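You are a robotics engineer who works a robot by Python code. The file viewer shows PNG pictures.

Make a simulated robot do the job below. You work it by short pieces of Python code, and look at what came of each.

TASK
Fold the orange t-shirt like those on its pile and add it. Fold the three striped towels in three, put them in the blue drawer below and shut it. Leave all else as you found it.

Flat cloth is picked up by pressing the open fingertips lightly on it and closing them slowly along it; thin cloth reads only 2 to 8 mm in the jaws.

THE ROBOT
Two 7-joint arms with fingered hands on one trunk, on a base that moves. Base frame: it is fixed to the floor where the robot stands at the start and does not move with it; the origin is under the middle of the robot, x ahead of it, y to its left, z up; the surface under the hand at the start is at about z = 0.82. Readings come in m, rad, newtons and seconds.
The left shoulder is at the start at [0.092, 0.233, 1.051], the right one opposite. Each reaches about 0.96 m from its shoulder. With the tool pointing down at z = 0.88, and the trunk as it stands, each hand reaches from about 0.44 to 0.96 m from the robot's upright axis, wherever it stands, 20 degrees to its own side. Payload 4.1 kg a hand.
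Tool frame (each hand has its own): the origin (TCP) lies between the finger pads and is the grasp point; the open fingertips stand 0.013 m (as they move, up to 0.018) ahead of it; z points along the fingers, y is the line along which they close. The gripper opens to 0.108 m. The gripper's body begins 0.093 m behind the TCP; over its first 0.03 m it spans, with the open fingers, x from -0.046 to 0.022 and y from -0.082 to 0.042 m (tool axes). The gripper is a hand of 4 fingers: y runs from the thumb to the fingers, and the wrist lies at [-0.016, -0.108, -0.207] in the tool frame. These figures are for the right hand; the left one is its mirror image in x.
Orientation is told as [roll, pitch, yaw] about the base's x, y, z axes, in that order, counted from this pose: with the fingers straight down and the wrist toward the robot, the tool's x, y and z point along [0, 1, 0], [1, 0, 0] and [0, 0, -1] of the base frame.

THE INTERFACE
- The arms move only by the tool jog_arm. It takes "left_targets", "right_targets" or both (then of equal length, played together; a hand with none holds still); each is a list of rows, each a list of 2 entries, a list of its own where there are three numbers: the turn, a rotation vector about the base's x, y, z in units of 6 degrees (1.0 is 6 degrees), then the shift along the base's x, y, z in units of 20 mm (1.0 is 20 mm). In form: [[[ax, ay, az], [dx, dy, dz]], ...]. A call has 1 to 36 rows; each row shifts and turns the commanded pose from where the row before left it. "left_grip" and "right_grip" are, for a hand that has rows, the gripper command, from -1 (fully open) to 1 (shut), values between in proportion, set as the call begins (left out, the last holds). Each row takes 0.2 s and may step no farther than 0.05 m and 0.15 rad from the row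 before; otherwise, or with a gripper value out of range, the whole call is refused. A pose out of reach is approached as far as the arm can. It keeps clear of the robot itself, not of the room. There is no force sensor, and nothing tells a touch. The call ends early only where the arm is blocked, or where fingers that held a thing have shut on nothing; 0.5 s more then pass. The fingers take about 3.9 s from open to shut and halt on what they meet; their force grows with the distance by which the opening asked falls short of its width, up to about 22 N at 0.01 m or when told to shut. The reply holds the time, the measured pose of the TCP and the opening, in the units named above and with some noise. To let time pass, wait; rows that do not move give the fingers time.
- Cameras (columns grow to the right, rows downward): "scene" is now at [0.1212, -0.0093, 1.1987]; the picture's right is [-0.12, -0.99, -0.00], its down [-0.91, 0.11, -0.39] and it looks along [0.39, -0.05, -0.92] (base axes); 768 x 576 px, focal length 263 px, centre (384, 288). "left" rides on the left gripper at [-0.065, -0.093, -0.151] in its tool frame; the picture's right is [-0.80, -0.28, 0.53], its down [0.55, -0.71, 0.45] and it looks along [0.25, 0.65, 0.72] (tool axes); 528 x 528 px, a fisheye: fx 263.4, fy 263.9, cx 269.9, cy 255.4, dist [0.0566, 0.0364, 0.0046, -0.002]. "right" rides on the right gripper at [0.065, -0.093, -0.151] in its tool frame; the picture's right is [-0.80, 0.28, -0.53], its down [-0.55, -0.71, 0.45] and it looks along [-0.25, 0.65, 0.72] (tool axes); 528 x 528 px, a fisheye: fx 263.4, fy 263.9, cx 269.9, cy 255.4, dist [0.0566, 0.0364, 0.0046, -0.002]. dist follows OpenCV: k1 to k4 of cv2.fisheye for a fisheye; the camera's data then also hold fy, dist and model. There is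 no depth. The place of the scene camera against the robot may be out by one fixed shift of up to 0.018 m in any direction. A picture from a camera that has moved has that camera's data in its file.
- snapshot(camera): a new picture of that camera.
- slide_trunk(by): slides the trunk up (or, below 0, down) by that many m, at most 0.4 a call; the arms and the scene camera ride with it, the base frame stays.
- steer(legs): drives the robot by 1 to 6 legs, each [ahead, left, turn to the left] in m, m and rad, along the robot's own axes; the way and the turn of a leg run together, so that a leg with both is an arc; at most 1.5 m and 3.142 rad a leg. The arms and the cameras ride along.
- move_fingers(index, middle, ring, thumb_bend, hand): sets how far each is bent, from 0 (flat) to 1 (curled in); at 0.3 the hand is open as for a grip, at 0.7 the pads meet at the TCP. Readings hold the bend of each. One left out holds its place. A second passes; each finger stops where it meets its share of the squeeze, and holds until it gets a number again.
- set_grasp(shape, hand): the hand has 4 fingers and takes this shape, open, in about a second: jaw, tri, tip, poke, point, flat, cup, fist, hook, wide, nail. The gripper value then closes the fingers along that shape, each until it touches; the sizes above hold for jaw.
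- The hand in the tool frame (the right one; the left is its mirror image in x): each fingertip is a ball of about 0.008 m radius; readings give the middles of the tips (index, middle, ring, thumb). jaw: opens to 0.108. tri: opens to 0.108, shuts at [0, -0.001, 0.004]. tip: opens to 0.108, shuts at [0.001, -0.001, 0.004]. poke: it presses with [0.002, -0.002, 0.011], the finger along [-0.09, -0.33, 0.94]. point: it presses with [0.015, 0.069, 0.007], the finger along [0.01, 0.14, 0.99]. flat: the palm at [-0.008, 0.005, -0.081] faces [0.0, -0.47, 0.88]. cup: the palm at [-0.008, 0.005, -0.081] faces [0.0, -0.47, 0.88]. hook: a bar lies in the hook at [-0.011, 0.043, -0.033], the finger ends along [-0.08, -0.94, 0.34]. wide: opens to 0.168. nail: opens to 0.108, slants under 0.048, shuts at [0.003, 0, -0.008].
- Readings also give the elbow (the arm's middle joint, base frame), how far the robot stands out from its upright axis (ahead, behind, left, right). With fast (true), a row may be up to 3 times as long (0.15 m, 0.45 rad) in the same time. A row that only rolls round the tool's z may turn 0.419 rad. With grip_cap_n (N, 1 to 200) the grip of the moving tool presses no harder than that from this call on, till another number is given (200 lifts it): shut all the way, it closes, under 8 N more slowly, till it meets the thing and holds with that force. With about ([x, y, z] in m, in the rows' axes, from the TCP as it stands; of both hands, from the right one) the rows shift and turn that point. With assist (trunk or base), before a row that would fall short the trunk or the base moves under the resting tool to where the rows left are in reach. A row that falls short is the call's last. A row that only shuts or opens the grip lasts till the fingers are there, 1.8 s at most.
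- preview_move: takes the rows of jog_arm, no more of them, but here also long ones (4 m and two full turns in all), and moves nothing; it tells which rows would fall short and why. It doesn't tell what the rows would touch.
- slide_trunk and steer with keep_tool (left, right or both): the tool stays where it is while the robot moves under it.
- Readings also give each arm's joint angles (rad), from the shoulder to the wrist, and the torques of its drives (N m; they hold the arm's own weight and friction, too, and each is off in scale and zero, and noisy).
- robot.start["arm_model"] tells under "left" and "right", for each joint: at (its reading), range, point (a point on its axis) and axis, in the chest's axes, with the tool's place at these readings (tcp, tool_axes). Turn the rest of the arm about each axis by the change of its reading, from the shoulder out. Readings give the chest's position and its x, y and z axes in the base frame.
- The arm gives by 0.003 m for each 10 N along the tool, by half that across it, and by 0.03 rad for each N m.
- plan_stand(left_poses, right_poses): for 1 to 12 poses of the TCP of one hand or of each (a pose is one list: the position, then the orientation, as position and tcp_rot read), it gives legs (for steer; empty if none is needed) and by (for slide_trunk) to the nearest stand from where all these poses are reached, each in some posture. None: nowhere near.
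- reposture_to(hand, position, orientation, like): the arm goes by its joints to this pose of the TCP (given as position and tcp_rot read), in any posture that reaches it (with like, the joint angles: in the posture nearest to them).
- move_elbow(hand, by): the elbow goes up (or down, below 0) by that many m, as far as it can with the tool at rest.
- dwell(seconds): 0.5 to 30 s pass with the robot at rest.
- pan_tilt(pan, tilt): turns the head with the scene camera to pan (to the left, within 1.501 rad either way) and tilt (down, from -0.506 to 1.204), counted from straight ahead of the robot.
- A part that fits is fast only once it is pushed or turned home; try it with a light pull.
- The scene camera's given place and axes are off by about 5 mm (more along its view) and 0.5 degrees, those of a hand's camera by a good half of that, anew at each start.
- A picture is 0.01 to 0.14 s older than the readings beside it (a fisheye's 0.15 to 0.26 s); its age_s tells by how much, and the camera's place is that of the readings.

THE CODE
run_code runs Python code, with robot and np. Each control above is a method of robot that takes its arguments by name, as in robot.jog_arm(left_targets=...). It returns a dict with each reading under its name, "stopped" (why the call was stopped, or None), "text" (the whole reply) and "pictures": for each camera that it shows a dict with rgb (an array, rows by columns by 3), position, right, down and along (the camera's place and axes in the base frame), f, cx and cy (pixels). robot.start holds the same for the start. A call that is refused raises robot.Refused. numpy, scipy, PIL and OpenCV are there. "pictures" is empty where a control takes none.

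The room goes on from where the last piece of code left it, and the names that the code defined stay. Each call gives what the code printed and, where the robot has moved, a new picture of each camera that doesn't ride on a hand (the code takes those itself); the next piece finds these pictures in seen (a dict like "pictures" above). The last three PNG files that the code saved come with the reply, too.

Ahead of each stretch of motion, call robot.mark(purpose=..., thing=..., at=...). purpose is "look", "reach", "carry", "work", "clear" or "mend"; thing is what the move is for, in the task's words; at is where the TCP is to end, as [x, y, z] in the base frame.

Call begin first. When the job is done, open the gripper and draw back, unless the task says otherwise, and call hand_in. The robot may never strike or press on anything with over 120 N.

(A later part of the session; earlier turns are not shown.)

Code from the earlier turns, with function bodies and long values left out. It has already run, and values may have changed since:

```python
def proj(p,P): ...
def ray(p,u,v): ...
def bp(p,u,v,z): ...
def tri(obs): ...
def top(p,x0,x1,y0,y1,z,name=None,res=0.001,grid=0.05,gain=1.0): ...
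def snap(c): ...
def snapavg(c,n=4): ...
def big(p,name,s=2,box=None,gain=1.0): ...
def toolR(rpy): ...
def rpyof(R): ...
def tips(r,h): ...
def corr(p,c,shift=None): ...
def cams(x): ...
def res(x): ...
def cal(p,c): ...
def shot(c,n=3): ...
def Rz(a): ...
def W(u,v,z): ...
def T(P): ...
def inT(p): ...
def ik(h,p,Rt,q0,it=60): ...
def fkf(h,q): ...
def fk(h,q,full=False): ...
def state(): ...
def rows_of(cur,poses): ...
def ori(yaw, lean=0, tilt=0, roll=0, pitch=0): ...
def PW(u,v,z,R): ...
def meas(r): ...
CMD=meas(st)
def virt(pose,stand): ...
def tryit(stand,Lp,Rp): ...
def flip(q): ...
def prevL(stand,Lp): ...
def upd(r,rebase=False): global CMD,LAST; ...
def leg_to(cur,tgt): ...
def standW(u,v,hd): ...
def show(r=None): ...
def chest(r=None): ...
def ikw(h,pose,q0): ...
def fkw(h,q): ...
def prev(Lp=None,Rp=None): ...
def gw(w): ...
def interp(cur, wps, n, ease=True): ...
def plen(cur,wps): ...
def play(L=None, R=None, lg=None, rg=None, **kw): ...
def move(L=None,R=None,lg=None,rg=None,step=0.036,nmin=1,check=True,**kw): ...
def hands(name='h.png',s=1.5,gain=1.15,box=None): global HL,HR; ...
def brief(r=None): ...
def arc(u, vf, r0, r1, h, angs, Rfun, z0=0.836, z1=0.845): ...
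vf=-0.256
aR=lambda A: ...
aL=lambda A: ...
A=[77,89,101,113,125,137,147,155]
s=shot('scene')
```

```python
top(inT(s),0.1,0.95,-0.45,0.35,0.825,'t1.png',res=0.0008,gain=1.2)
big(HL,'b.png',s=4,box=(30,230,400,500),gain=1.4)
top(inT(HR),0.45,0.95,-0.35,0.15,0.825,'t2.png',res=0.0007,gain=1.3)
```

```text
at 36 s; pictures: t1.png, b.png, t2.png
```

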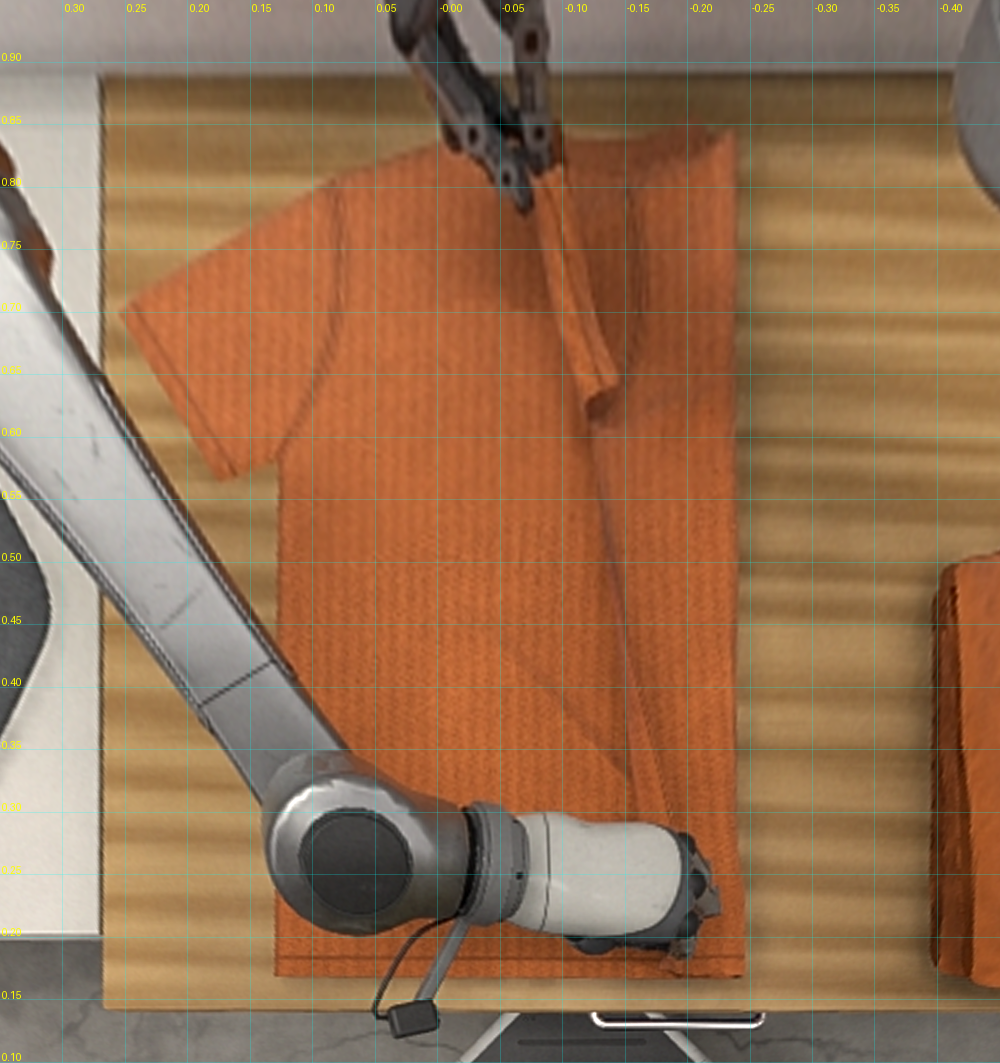

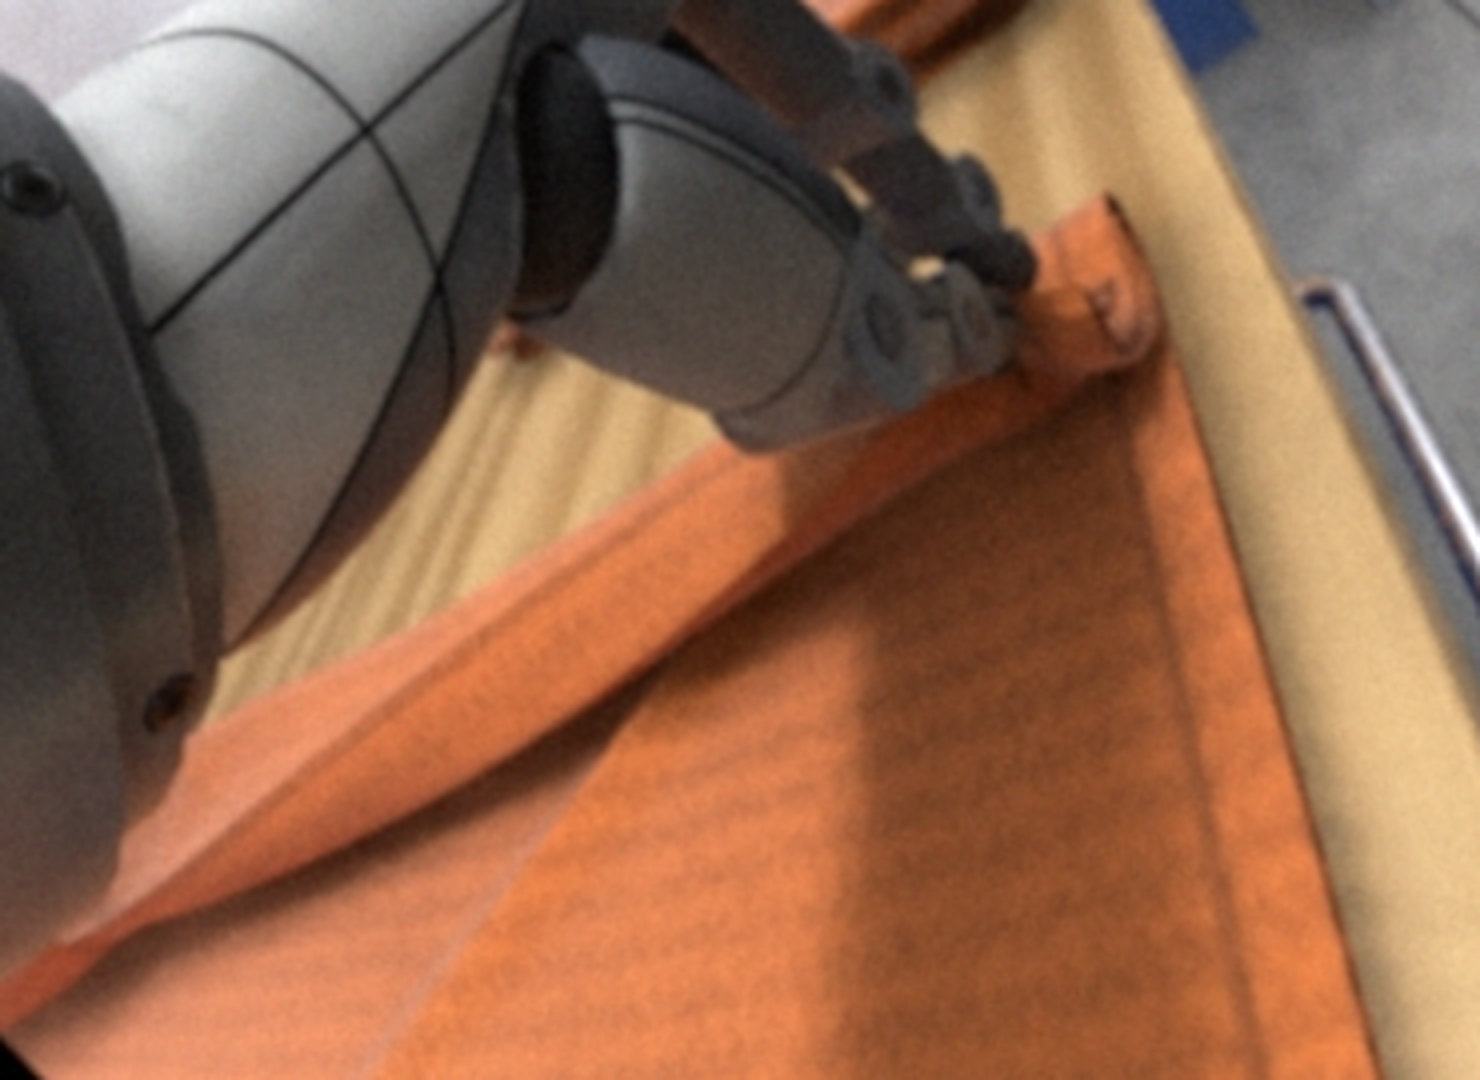

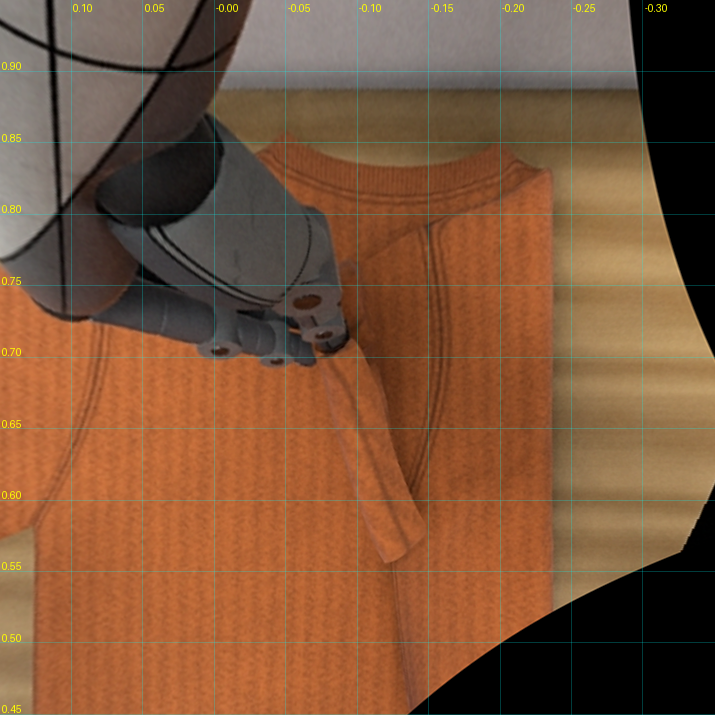

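```python
move(L=[PW(0.188,-0.196,0.866,ori(-90,roll=-25)),PW(0.188,-0.195,0.848,ori(-90,roll=-25))],R=[PW(0.688,-0.10,0.90,ori(90,roll=-25)),PW(0.688,-0.09,0.848,ori(90,roll=-25))],nmin=5)
s=shot('scene');top(inT(s),0.1,0.95,-0.45,0.35,0.825,'t1.png',res=0.0008,gain=1.2)
robot.mark(purpose='clear',thing='orange t-shirt',at=W(0.688,-0.06,0.90).tolist())
# open, the leading finger rising clear
n=6
L=[PW(0.188,-0.195+0.004*(i+1),0.848+0.0022*(i+1),ori(-90,roll=-25)) for i in range(n)]
R=[PW(0.688,-0.09+0.004*(i+1),0.848+0.0022*(i+1),ori(90,roll=-25)) for i in range(n)]
play(L,R,lg=gw(0.04),rg=gw(0.04));brief()
hands()
s=shot('scene');top(inT(s),0.1,0.95,-0.45,0.35,0.825,'t2.png',res=0.0008,gain=1.2)
```

```text
left tcp [ 0.1868 -0.1694  0.8622] cmd [ 0.188  -0.171   0.8612] w 0.0403 tipz [0.8702 0.8702 0.8742 0.848 ] tool [ 0.0281  0.0043  0.0272  0.0038 -0.0284  0.0024] tau [18.41, 5.44, 2.36, 4.79, -0.57, -0.78, -0.22]
right tcp [ 0.6879 -0.0661  0.8615] cmd [ 0.688  -0.066   0.8612] w 0.0382 tipz [0.8448 0.8464 0.8484 0.8705] tool [ 0.0281  0.0053  0.0269  0.0041 -0.0281  0.0032] tau [30.43, 7.22, 5.92, 1.46, -0.65, 0.41, -0.01]
at 40 s; pictures: scene, t1.png, h.png, t2.png
```

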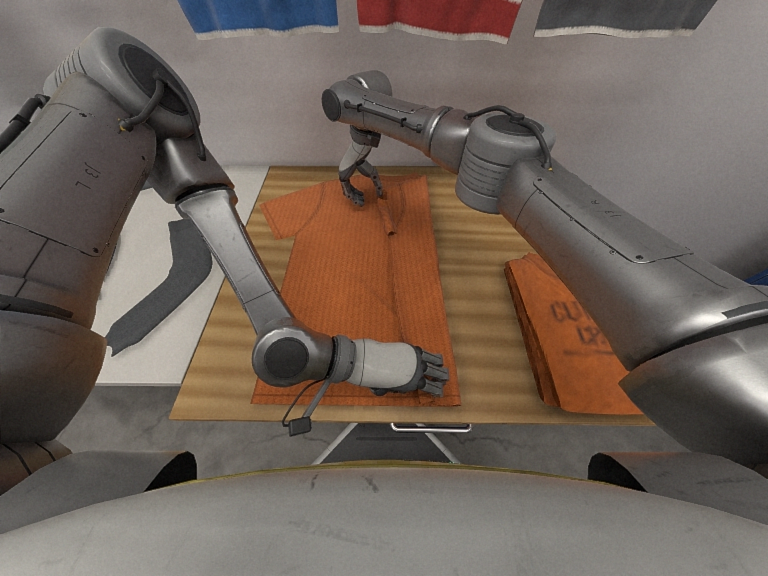

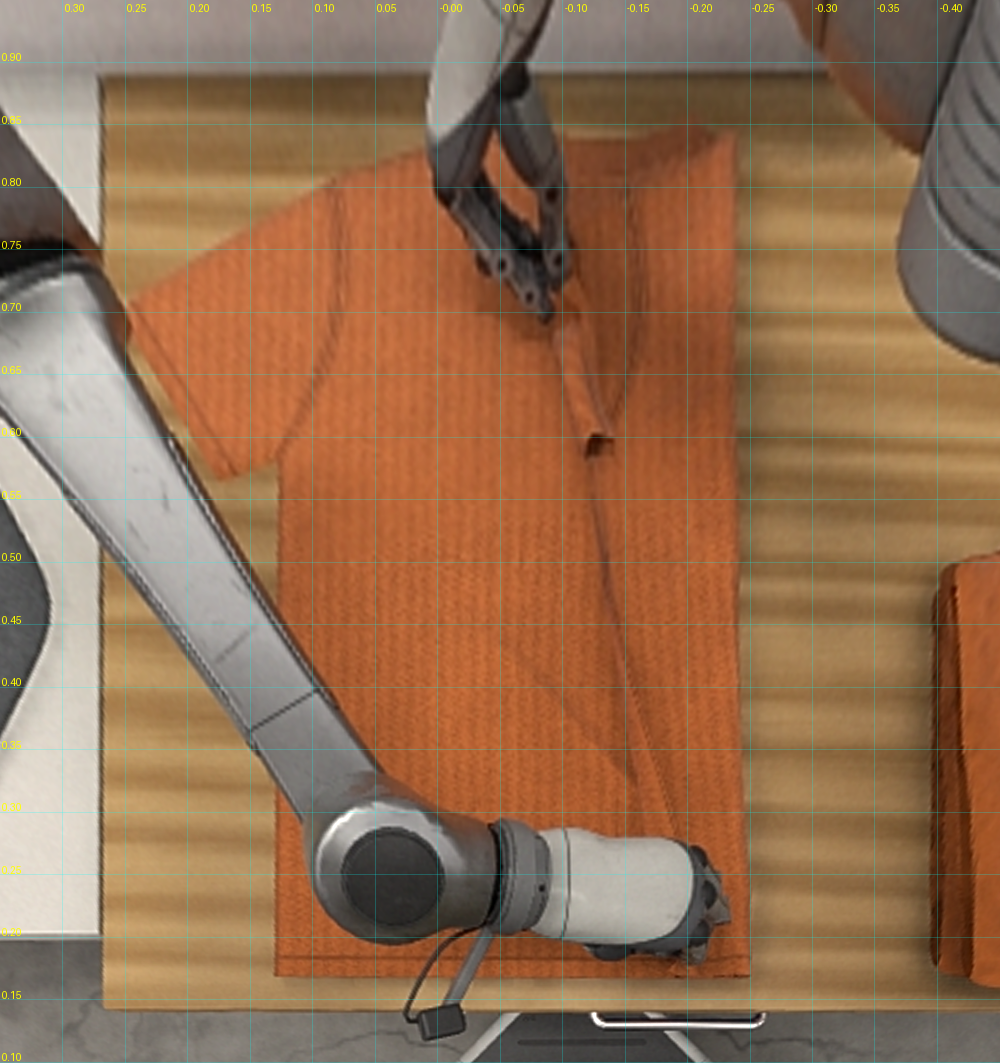

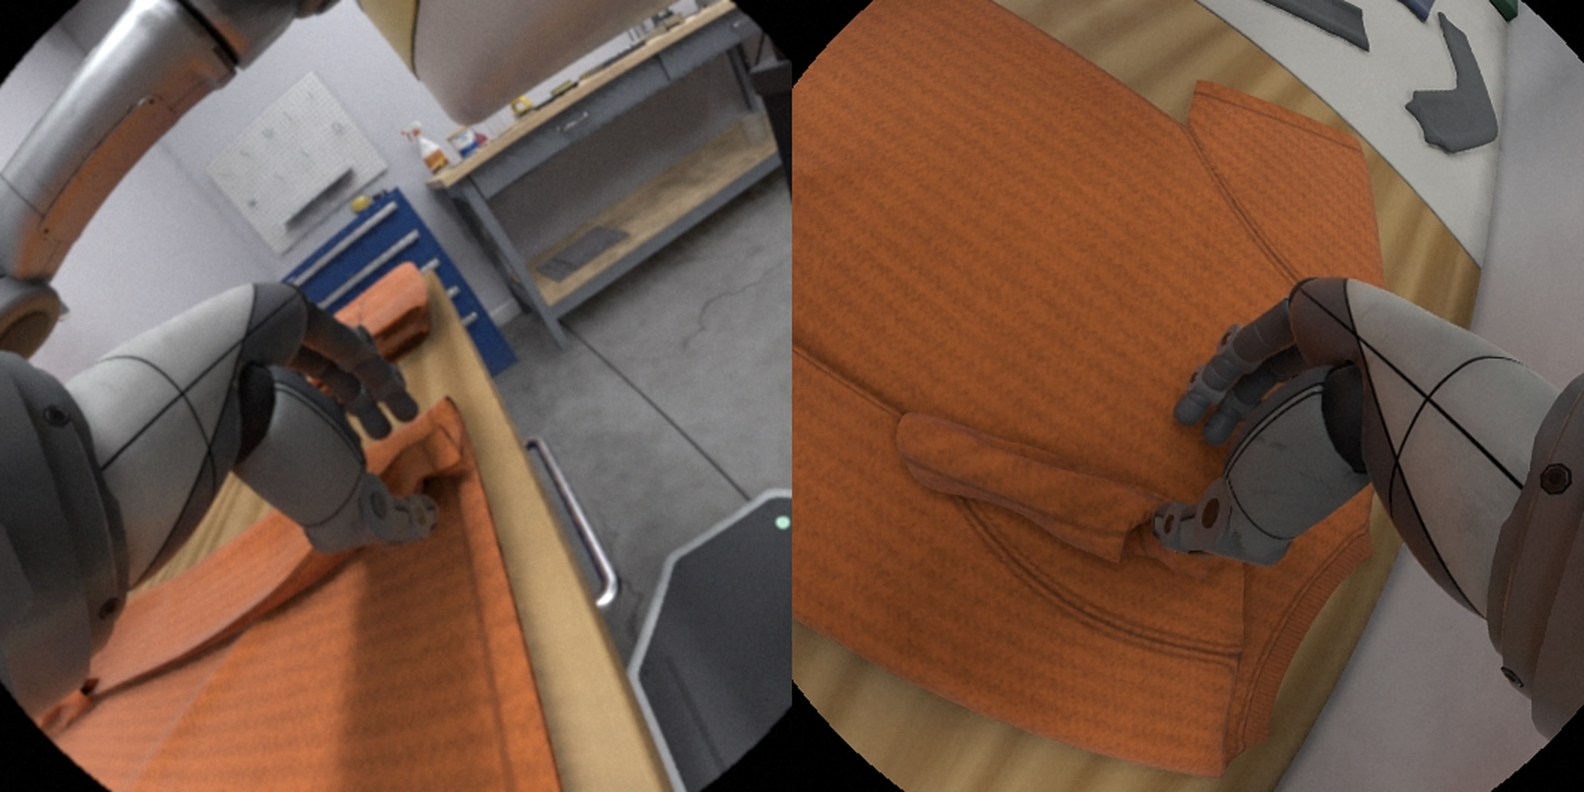

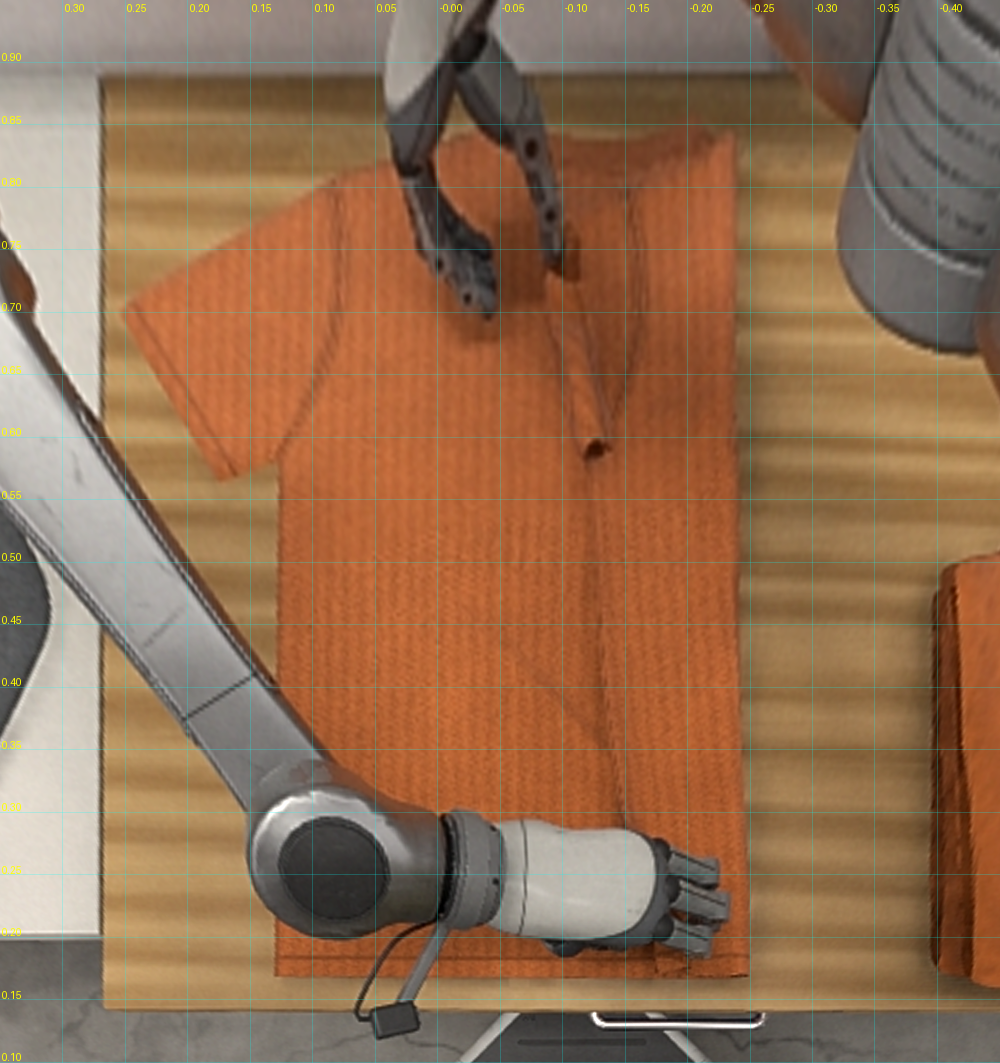

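```python
hands()
big(HL,'b.png',s=4,box=(30,230,400,500),gain=1.4);big(HR,'c.png',s=4,box=(0,200,400,528),gain=1.4)
s=shot('scene',6);big(s,'a.png',s=4,box=(310,150,490,420),gain=1.2)
```

```text
at 40 s; pictures: b.png, c.png, a.png
```

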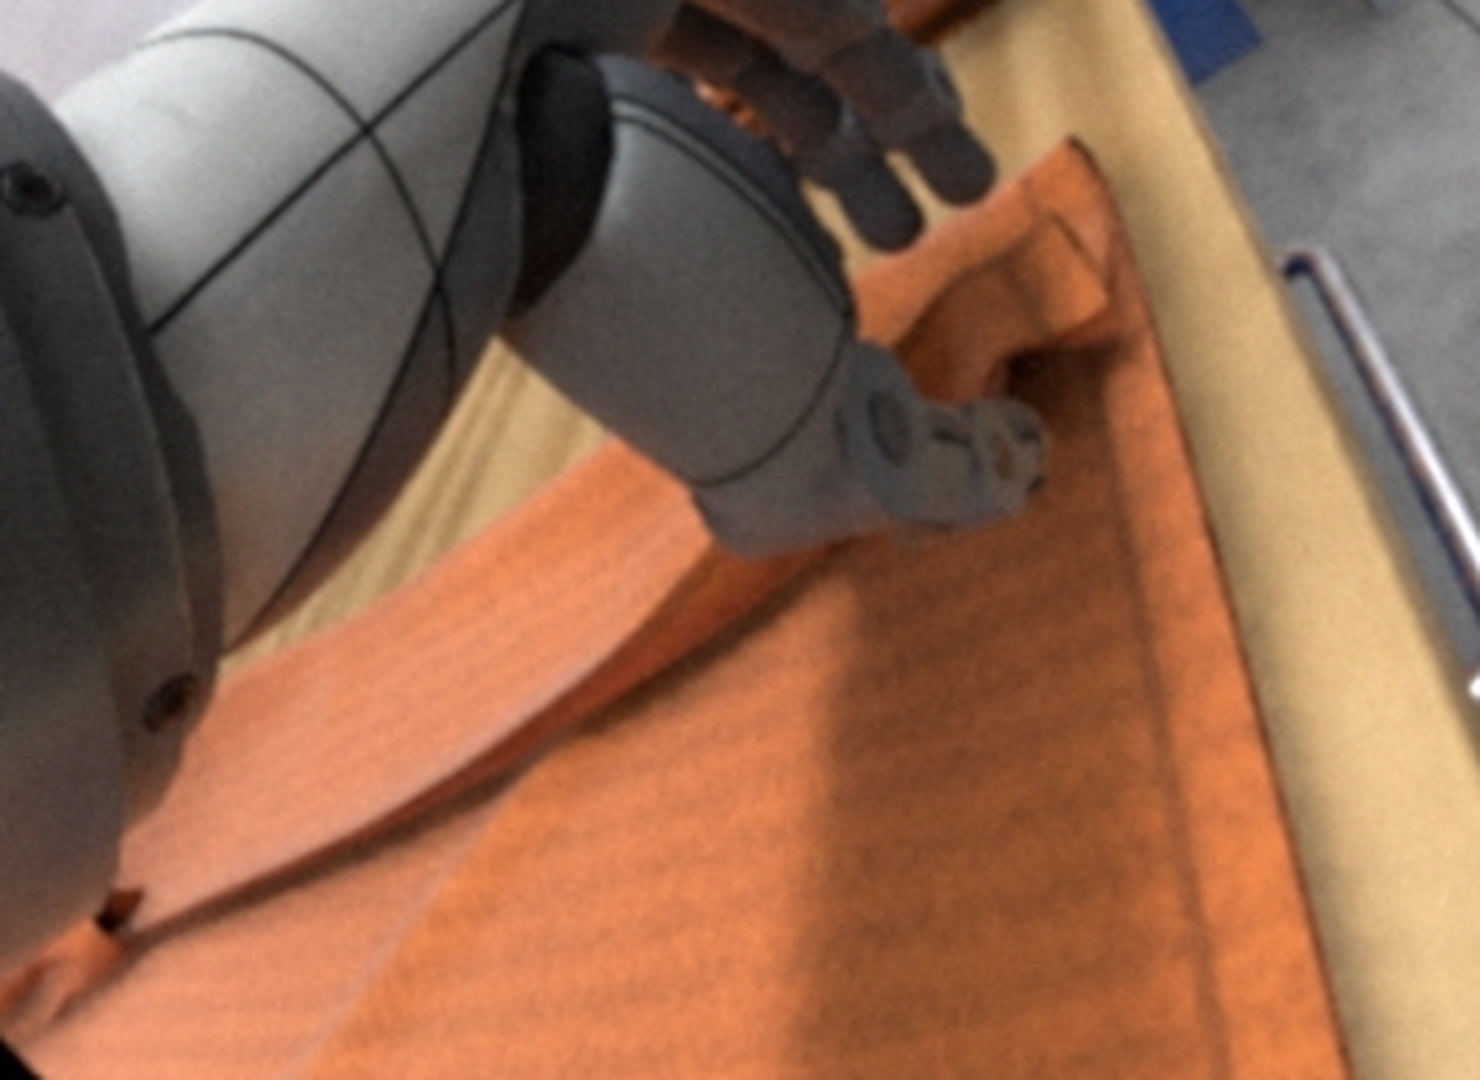

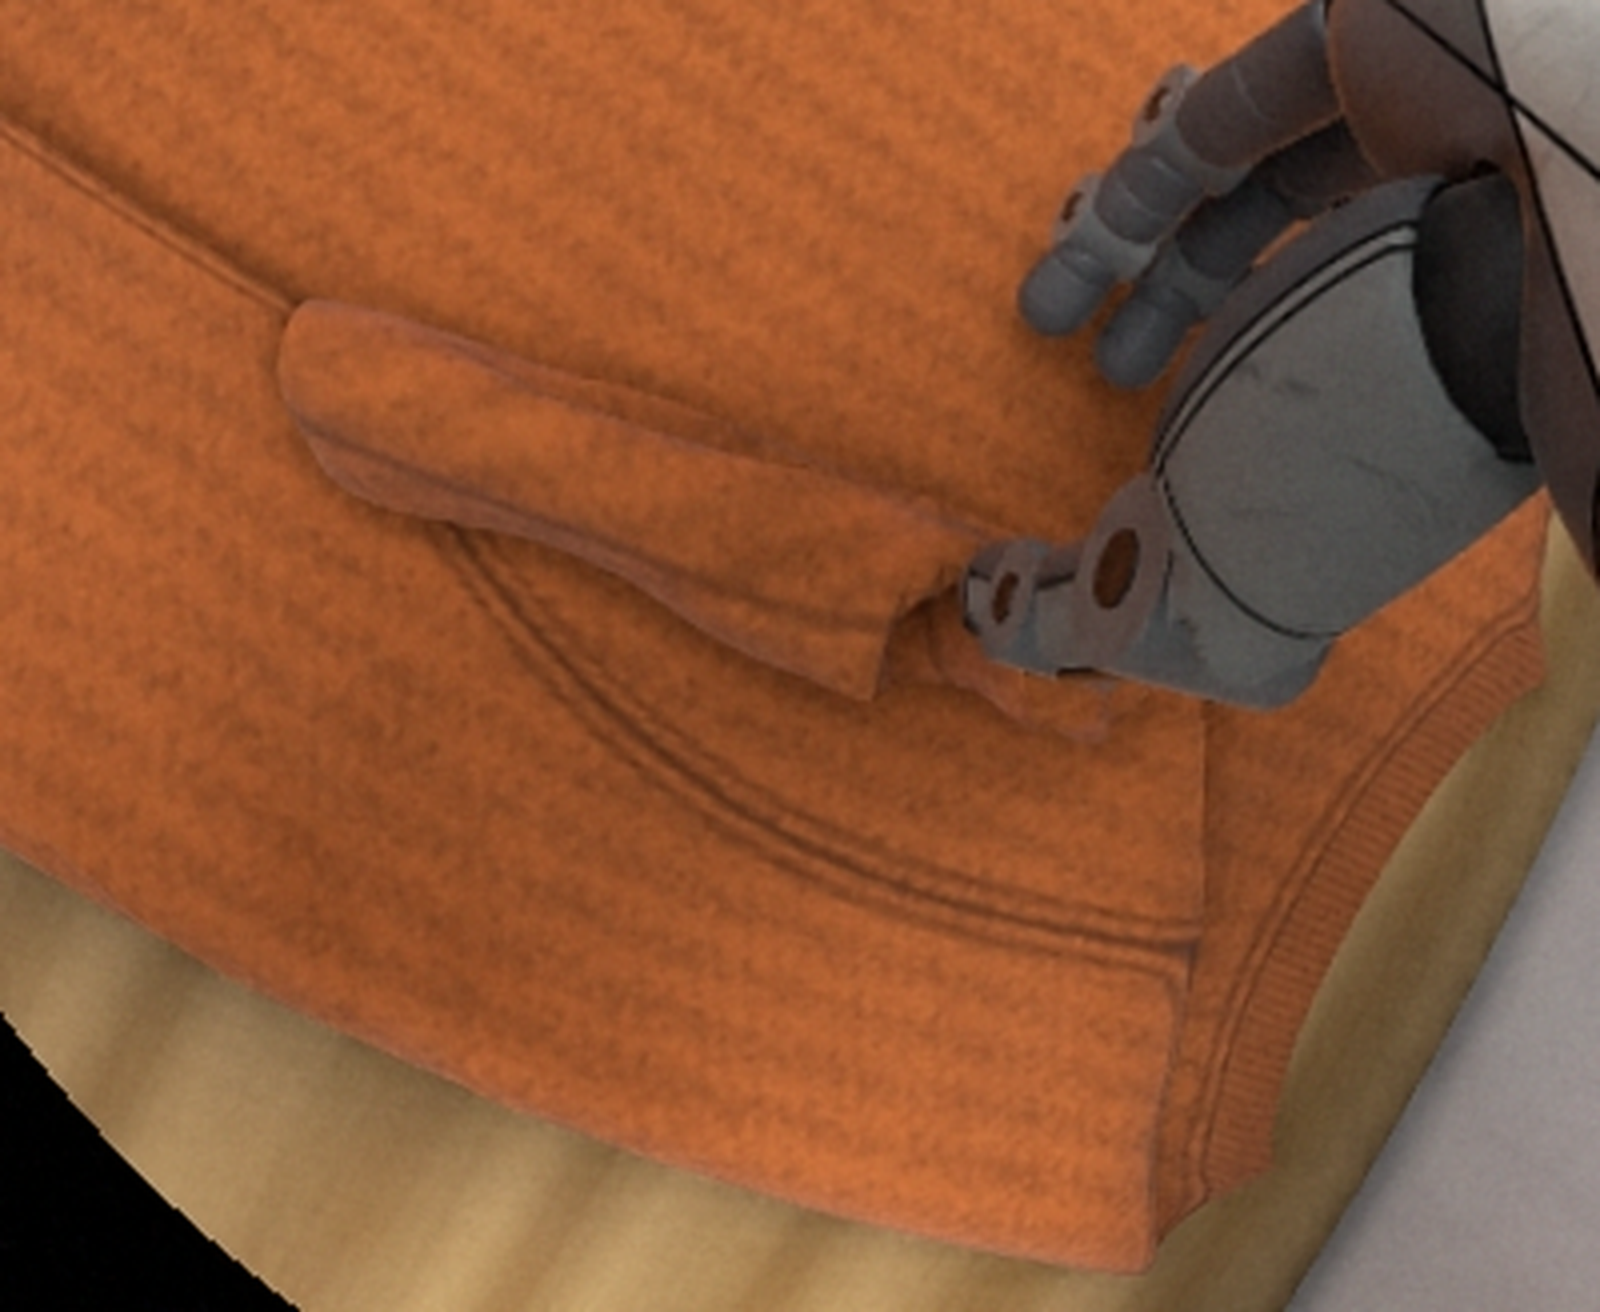

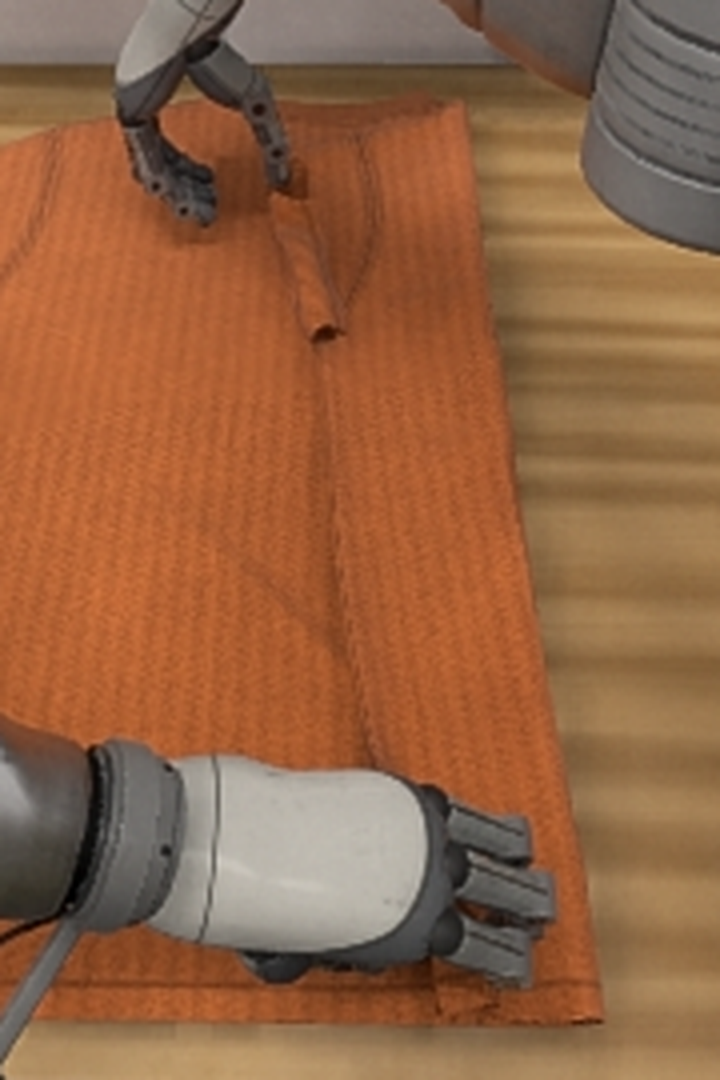

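```python
def byfing(h,u,v,z,R,tip=None):
    t=np.array([0,0.028,0.004]) if tip is None else np.array(tip)
    p=np.array([u,v,z])-R@t
    return PW(*p,R)
robot.mark(purpose='work',thing='orange t-shirt',at=W(0.66,-0.06,0.85).tolist())
Rl=ori(-90,roll=12);Rr=ori(90,roll=-22)
L=[byfing('left',0.188,-0.215,0.872,ori(-90,roll=-5)),byfing('left',0.188,-0.225,0.85,Rl),byfing('left',0.188,-0.218,0.839,Rl)]
R=[byfing('right',0.68,-0.06,0.872,Rr),byfing('right',0.655,-0.145,0.872,Rr),byfing('right',0.652,-0.16,0.85,Rr),byfing('right',0.652,-0.152,0.838,Rr)]
move(L,R,step=0.028)
move([byfing('left',0.188,-0.125,0.837,Rl),byfing('left',0.188,-0.10,0.85,Rl)],[byfing('right',0.645,-0.04,0.837,Rr),byfing('right',0.645,-0.015,0.85,Rr)],step=0.018)
brief();hands()
s=shot('scene');top(inT(s),0.1,0.95,-0.45,0.35,0.825,'t2.png',res=0.0008,gain=1.2)
```

```text
Traceback (most recent call last):
  File "code25", line 11, in <module>
    move([byfing('left',0.188,-0.125,0.837,Rl),byfing('left',0.188,-0.10,0.85,Rl)],[byfing('right',0.645,-0.04,0.837,Rr),byfing('right',0.645,-0.015,0.85,Rr)],step=0.018)
    ~~~~^^^^^^^^^^^^^^^^^^^^^^^^^^^^^^^^^^^^^^^^^^^^^^^^^^^^^^^^^^^^^^^^^^^^^^^^^^^^^^^^^^^^^^^^^^^^^^^^^^^^^^^^^^^^^^^^^^^^^^^^^^^^^^^^^^^^^^^^^^^^^^^^^^^^^^^^^^^^^^^^^^
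  File "code16", line 36, in move
    if 'every row is in reach' not in o: raise RuntimeError(o)
                                         ^^^^^^^^^^^^^^^^^^^^^
RuntimeError: left hand would fall short: row 5, 6, 7, 8 (row 5: the arm would meet the robot's body; short by 0.011 m and 0.0 rad; the last pose is in reach with the trunk moved by 0.05 m; with assist the robot looks for a place from which the rows are in reach)
at 43 s; pictures: scene
```

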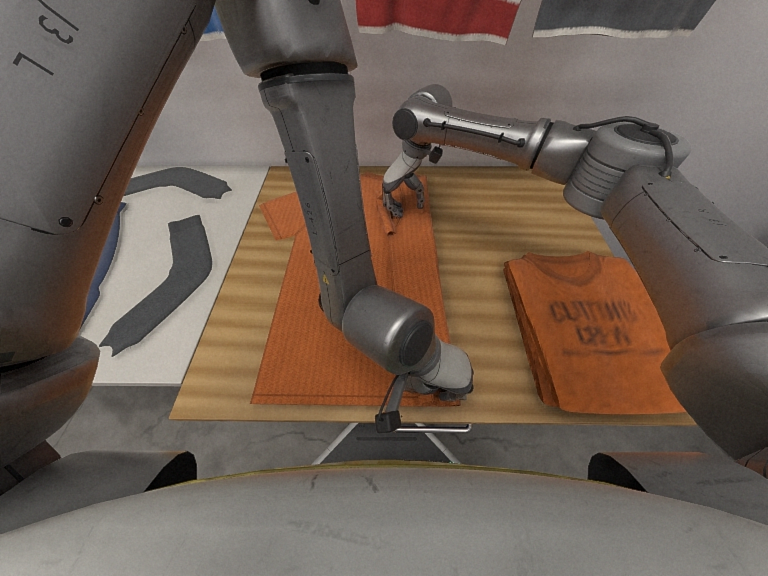

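```python
show()
for rl,uu in[(5,0.195),(0,0.19),(0,0.2),(-3,0.2)]:
    L=[byfing('left',uu,-0.125,0.837,ori(-90,roll=rl)),byfing('left',uu,-0.10,0.85,ori(-90,roll=rl-8))]
    print(rl,uu,prev(interp(CMD['left'],L,8)))
```

```text
t 43.2 base [-0.052 -0.119] 0.2 chest z 1.1531
left tcp [ 0.1864 -0.1894  0.8509] cmd [ 0.188  -0.1914  0.8487] rpy [ -0.3  10.5 -89.9] w 0.0403 bend [0.55, 0.55, 0.55, 0.55]
   tips [[0.1777, -0.2163, 0.8416], [0.1965, -0.2155, 0.8422], [0.213, -0.217, 0.8461], [0.1884, -0.1611, 0.8537]] 
   q [2.203, 0.161, -2.309, 2.45, -0.134, -0.548, 2.222] tau [15.6, 12.63, 0.87, 2.17, -0.52, -0.29, -0.25]
right tcp [ 0.6519 -0.1762  0.8523] cmd [ 0.652  -0.1765  0.8522] rpy [ 0.2 22.2 90.3] w 0.0382 bend [0.55, 0.55, 0.55, 0.56]
   tips [[0.6432, -0.1522, 0.8368], [0.6618, -0.1528, 0.8383], [0.6795, -0.15, 0.8405], [0.654, -0.2034, 0.8599]] 
   q [1.351, 0.539, -1.246, 1.319, 1.585, -1.297, -0.562] tau [30.2, 7.49, 9.96, 1.9, -0.72, 0.49, 0.12]
5 0.195 left hand would fall short: row 5, 6, 7, 8 (row 5: joint 3, 4 at its end (1 is at the shoulder); short by 0.023 m and 0.035 rad; the last pose is in reach with the trunk moved by 0.05 m; with assist the robot looks for a place from which the rows are in reach)
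0 0.19 left hand would fall short: row 4, 5, 6, 7, 8 (row 4: joint 3, 4 at its end (1 is at the shoulder); short by 0.011 m and 0.017 rad; the last pose is in reach with the trunk moved by 0.05 m; with assist the robot looks for a place from which the rows are in reach)
0 0.2 left hand would fall short: row 4, 5, 6, 7, 8 (row 4: joint 3, 4 at its end (1 is at the shoulder); short by 0.005 m and 0.017 rad; another posture of the arm reaches the last pose; with assist the robot looks for a place from which the rows are in reach)
-3 0.2 left hand would fall short: row 4, 5, 6, 7 (row 4: joint 3, 4 at its end (1 is at the shoulder); short by 0.007 m and 0.017 rad; another posture of the arm reaches the last pose; with assist the robot looks for a place from which the rows are in reach)
at 43 s; pictures: scene
```

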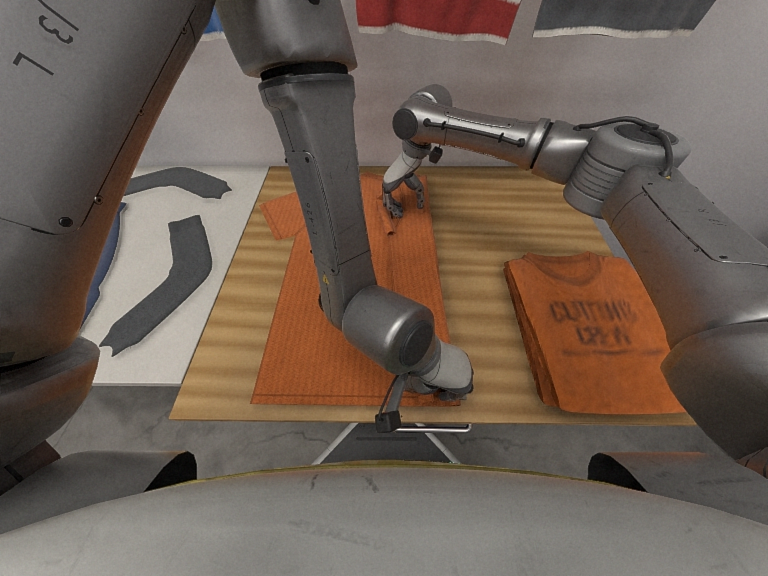

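```python
R=[byfing('right',0.645,-0.04,0.837,Rr),byfing('right',0.645,-0.015,0.85,Rr)]
for yw,pt in[(-105,4),(-115,5),(-125,6)]:
    L=[byfing('left',0.19,-0.17,0.837,ori((yw-90)/2,roll=10,pitch=pt)),byfing('left',0.19,-0.12,0.836,ori(yw,roll=6,pitch=pt)),byfing('left',0.195,-0.10,0.85,ori(yw,roll=0,pitch=pt))]
    o=prev(interp(CMD['left'],L,9),interp(CMD['right'],R,9));print(yw,pt,o)
    if 'every row' in o:
        move(L,R,nmin=9);break
brief();hands()
s=shot('scene');top(inT(s),0.1,0.95,-0.45,0.35,0.825,'t2.png',res=0.0008,gain=1.2)
```

```text
-105 4 every row is in reach
left tcp [ 0.201  -0.0705  0.8548] cmd [ 0.2025 -0.073   0.8535] w 0.0398 tipz [0.8528 0.8515 0.8547 0.851 ] tool [ 0.0265  0.0038  0.0272  0.0038 -0.0284  0.0024] tau [18.63, 4.24, 1.75, 4.07, -0.2, -0.15, -0.18]
right tcp [ 0.6453 -0.0395  0.8643] cmd [ 0.645  -0.0395  0.8642] w 0.0382 tipz [0.8488 0.8503 0.8525 0.8719] tool [ 0.0281  0.0053  0.0269  0.0041 -0.0281  0.0032] tau [29.58, 6.19, 8.81, 1.73, -0.56, 0.51, -0.01]
at 46 s; pictures: scene, h.png, t2.png
```

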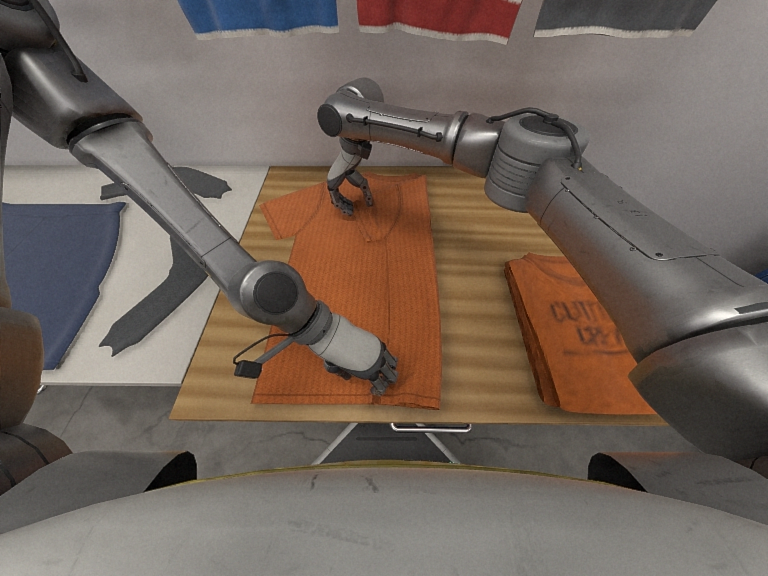

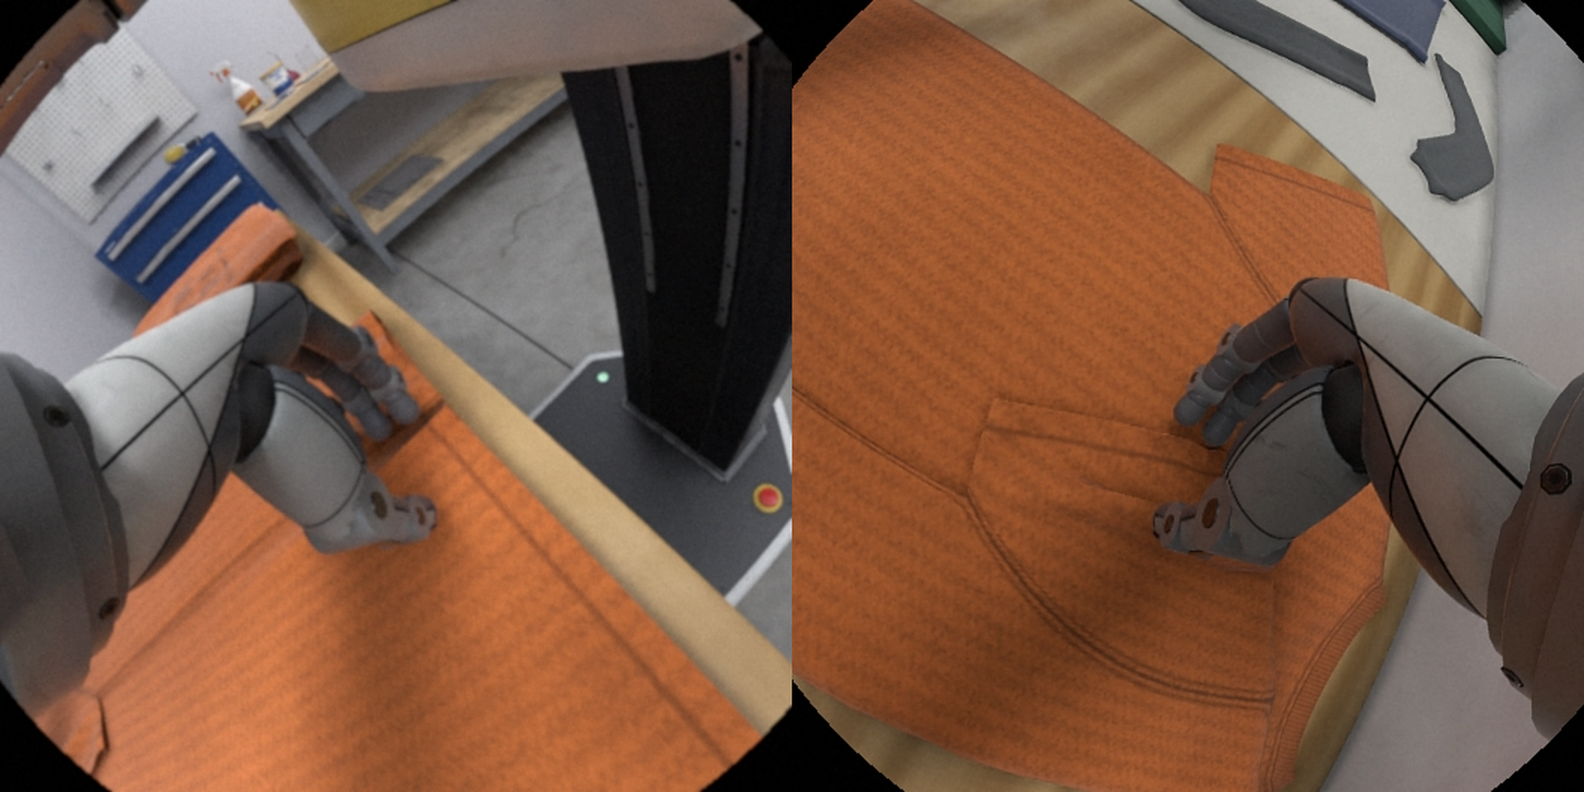

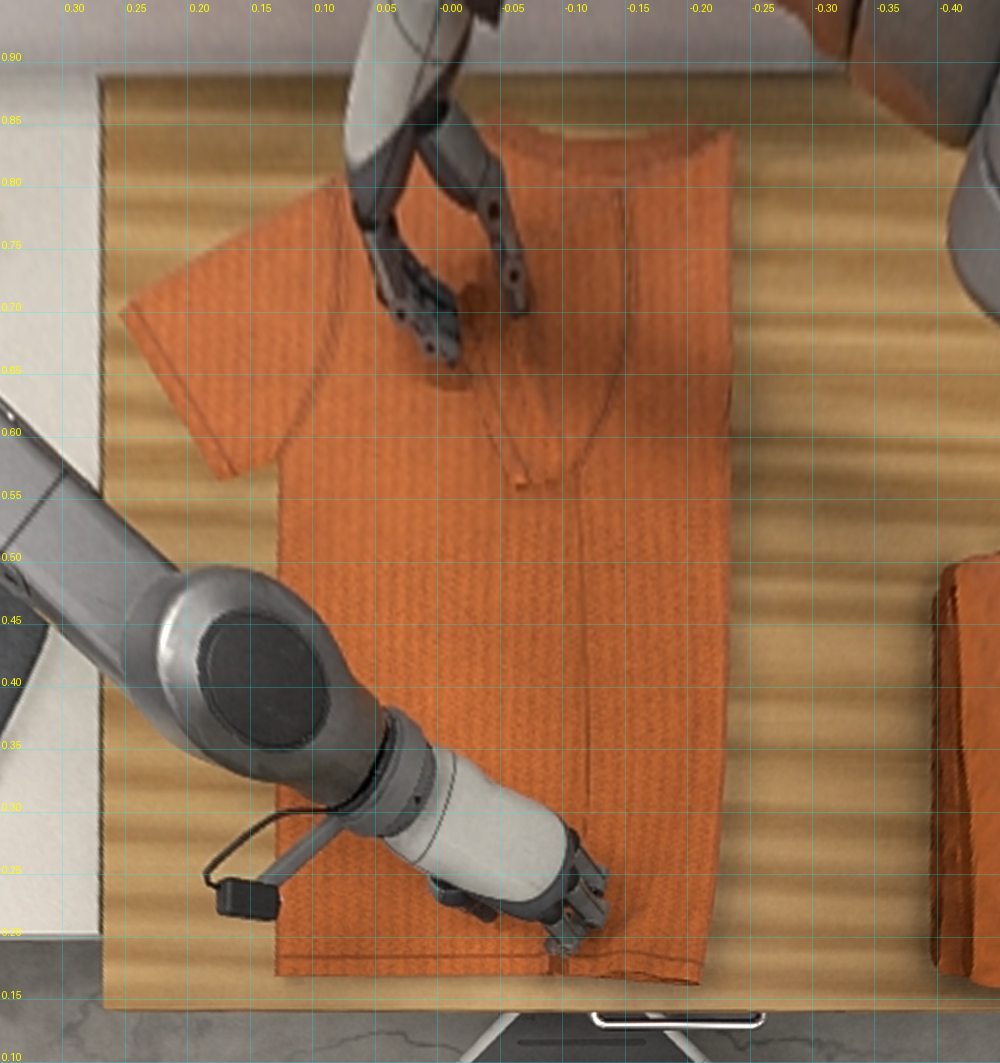

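```python
HL=shot('left',8)
big(HL,'b.png',s=6,box=(170,180,400,380),gain=1.5)
s=shot('scene',8);big(s,'a.png',s=8,box=(320,330,470,420),gain=1.3)
```

```text
at 46 s; pictures: b.png, a.png
```

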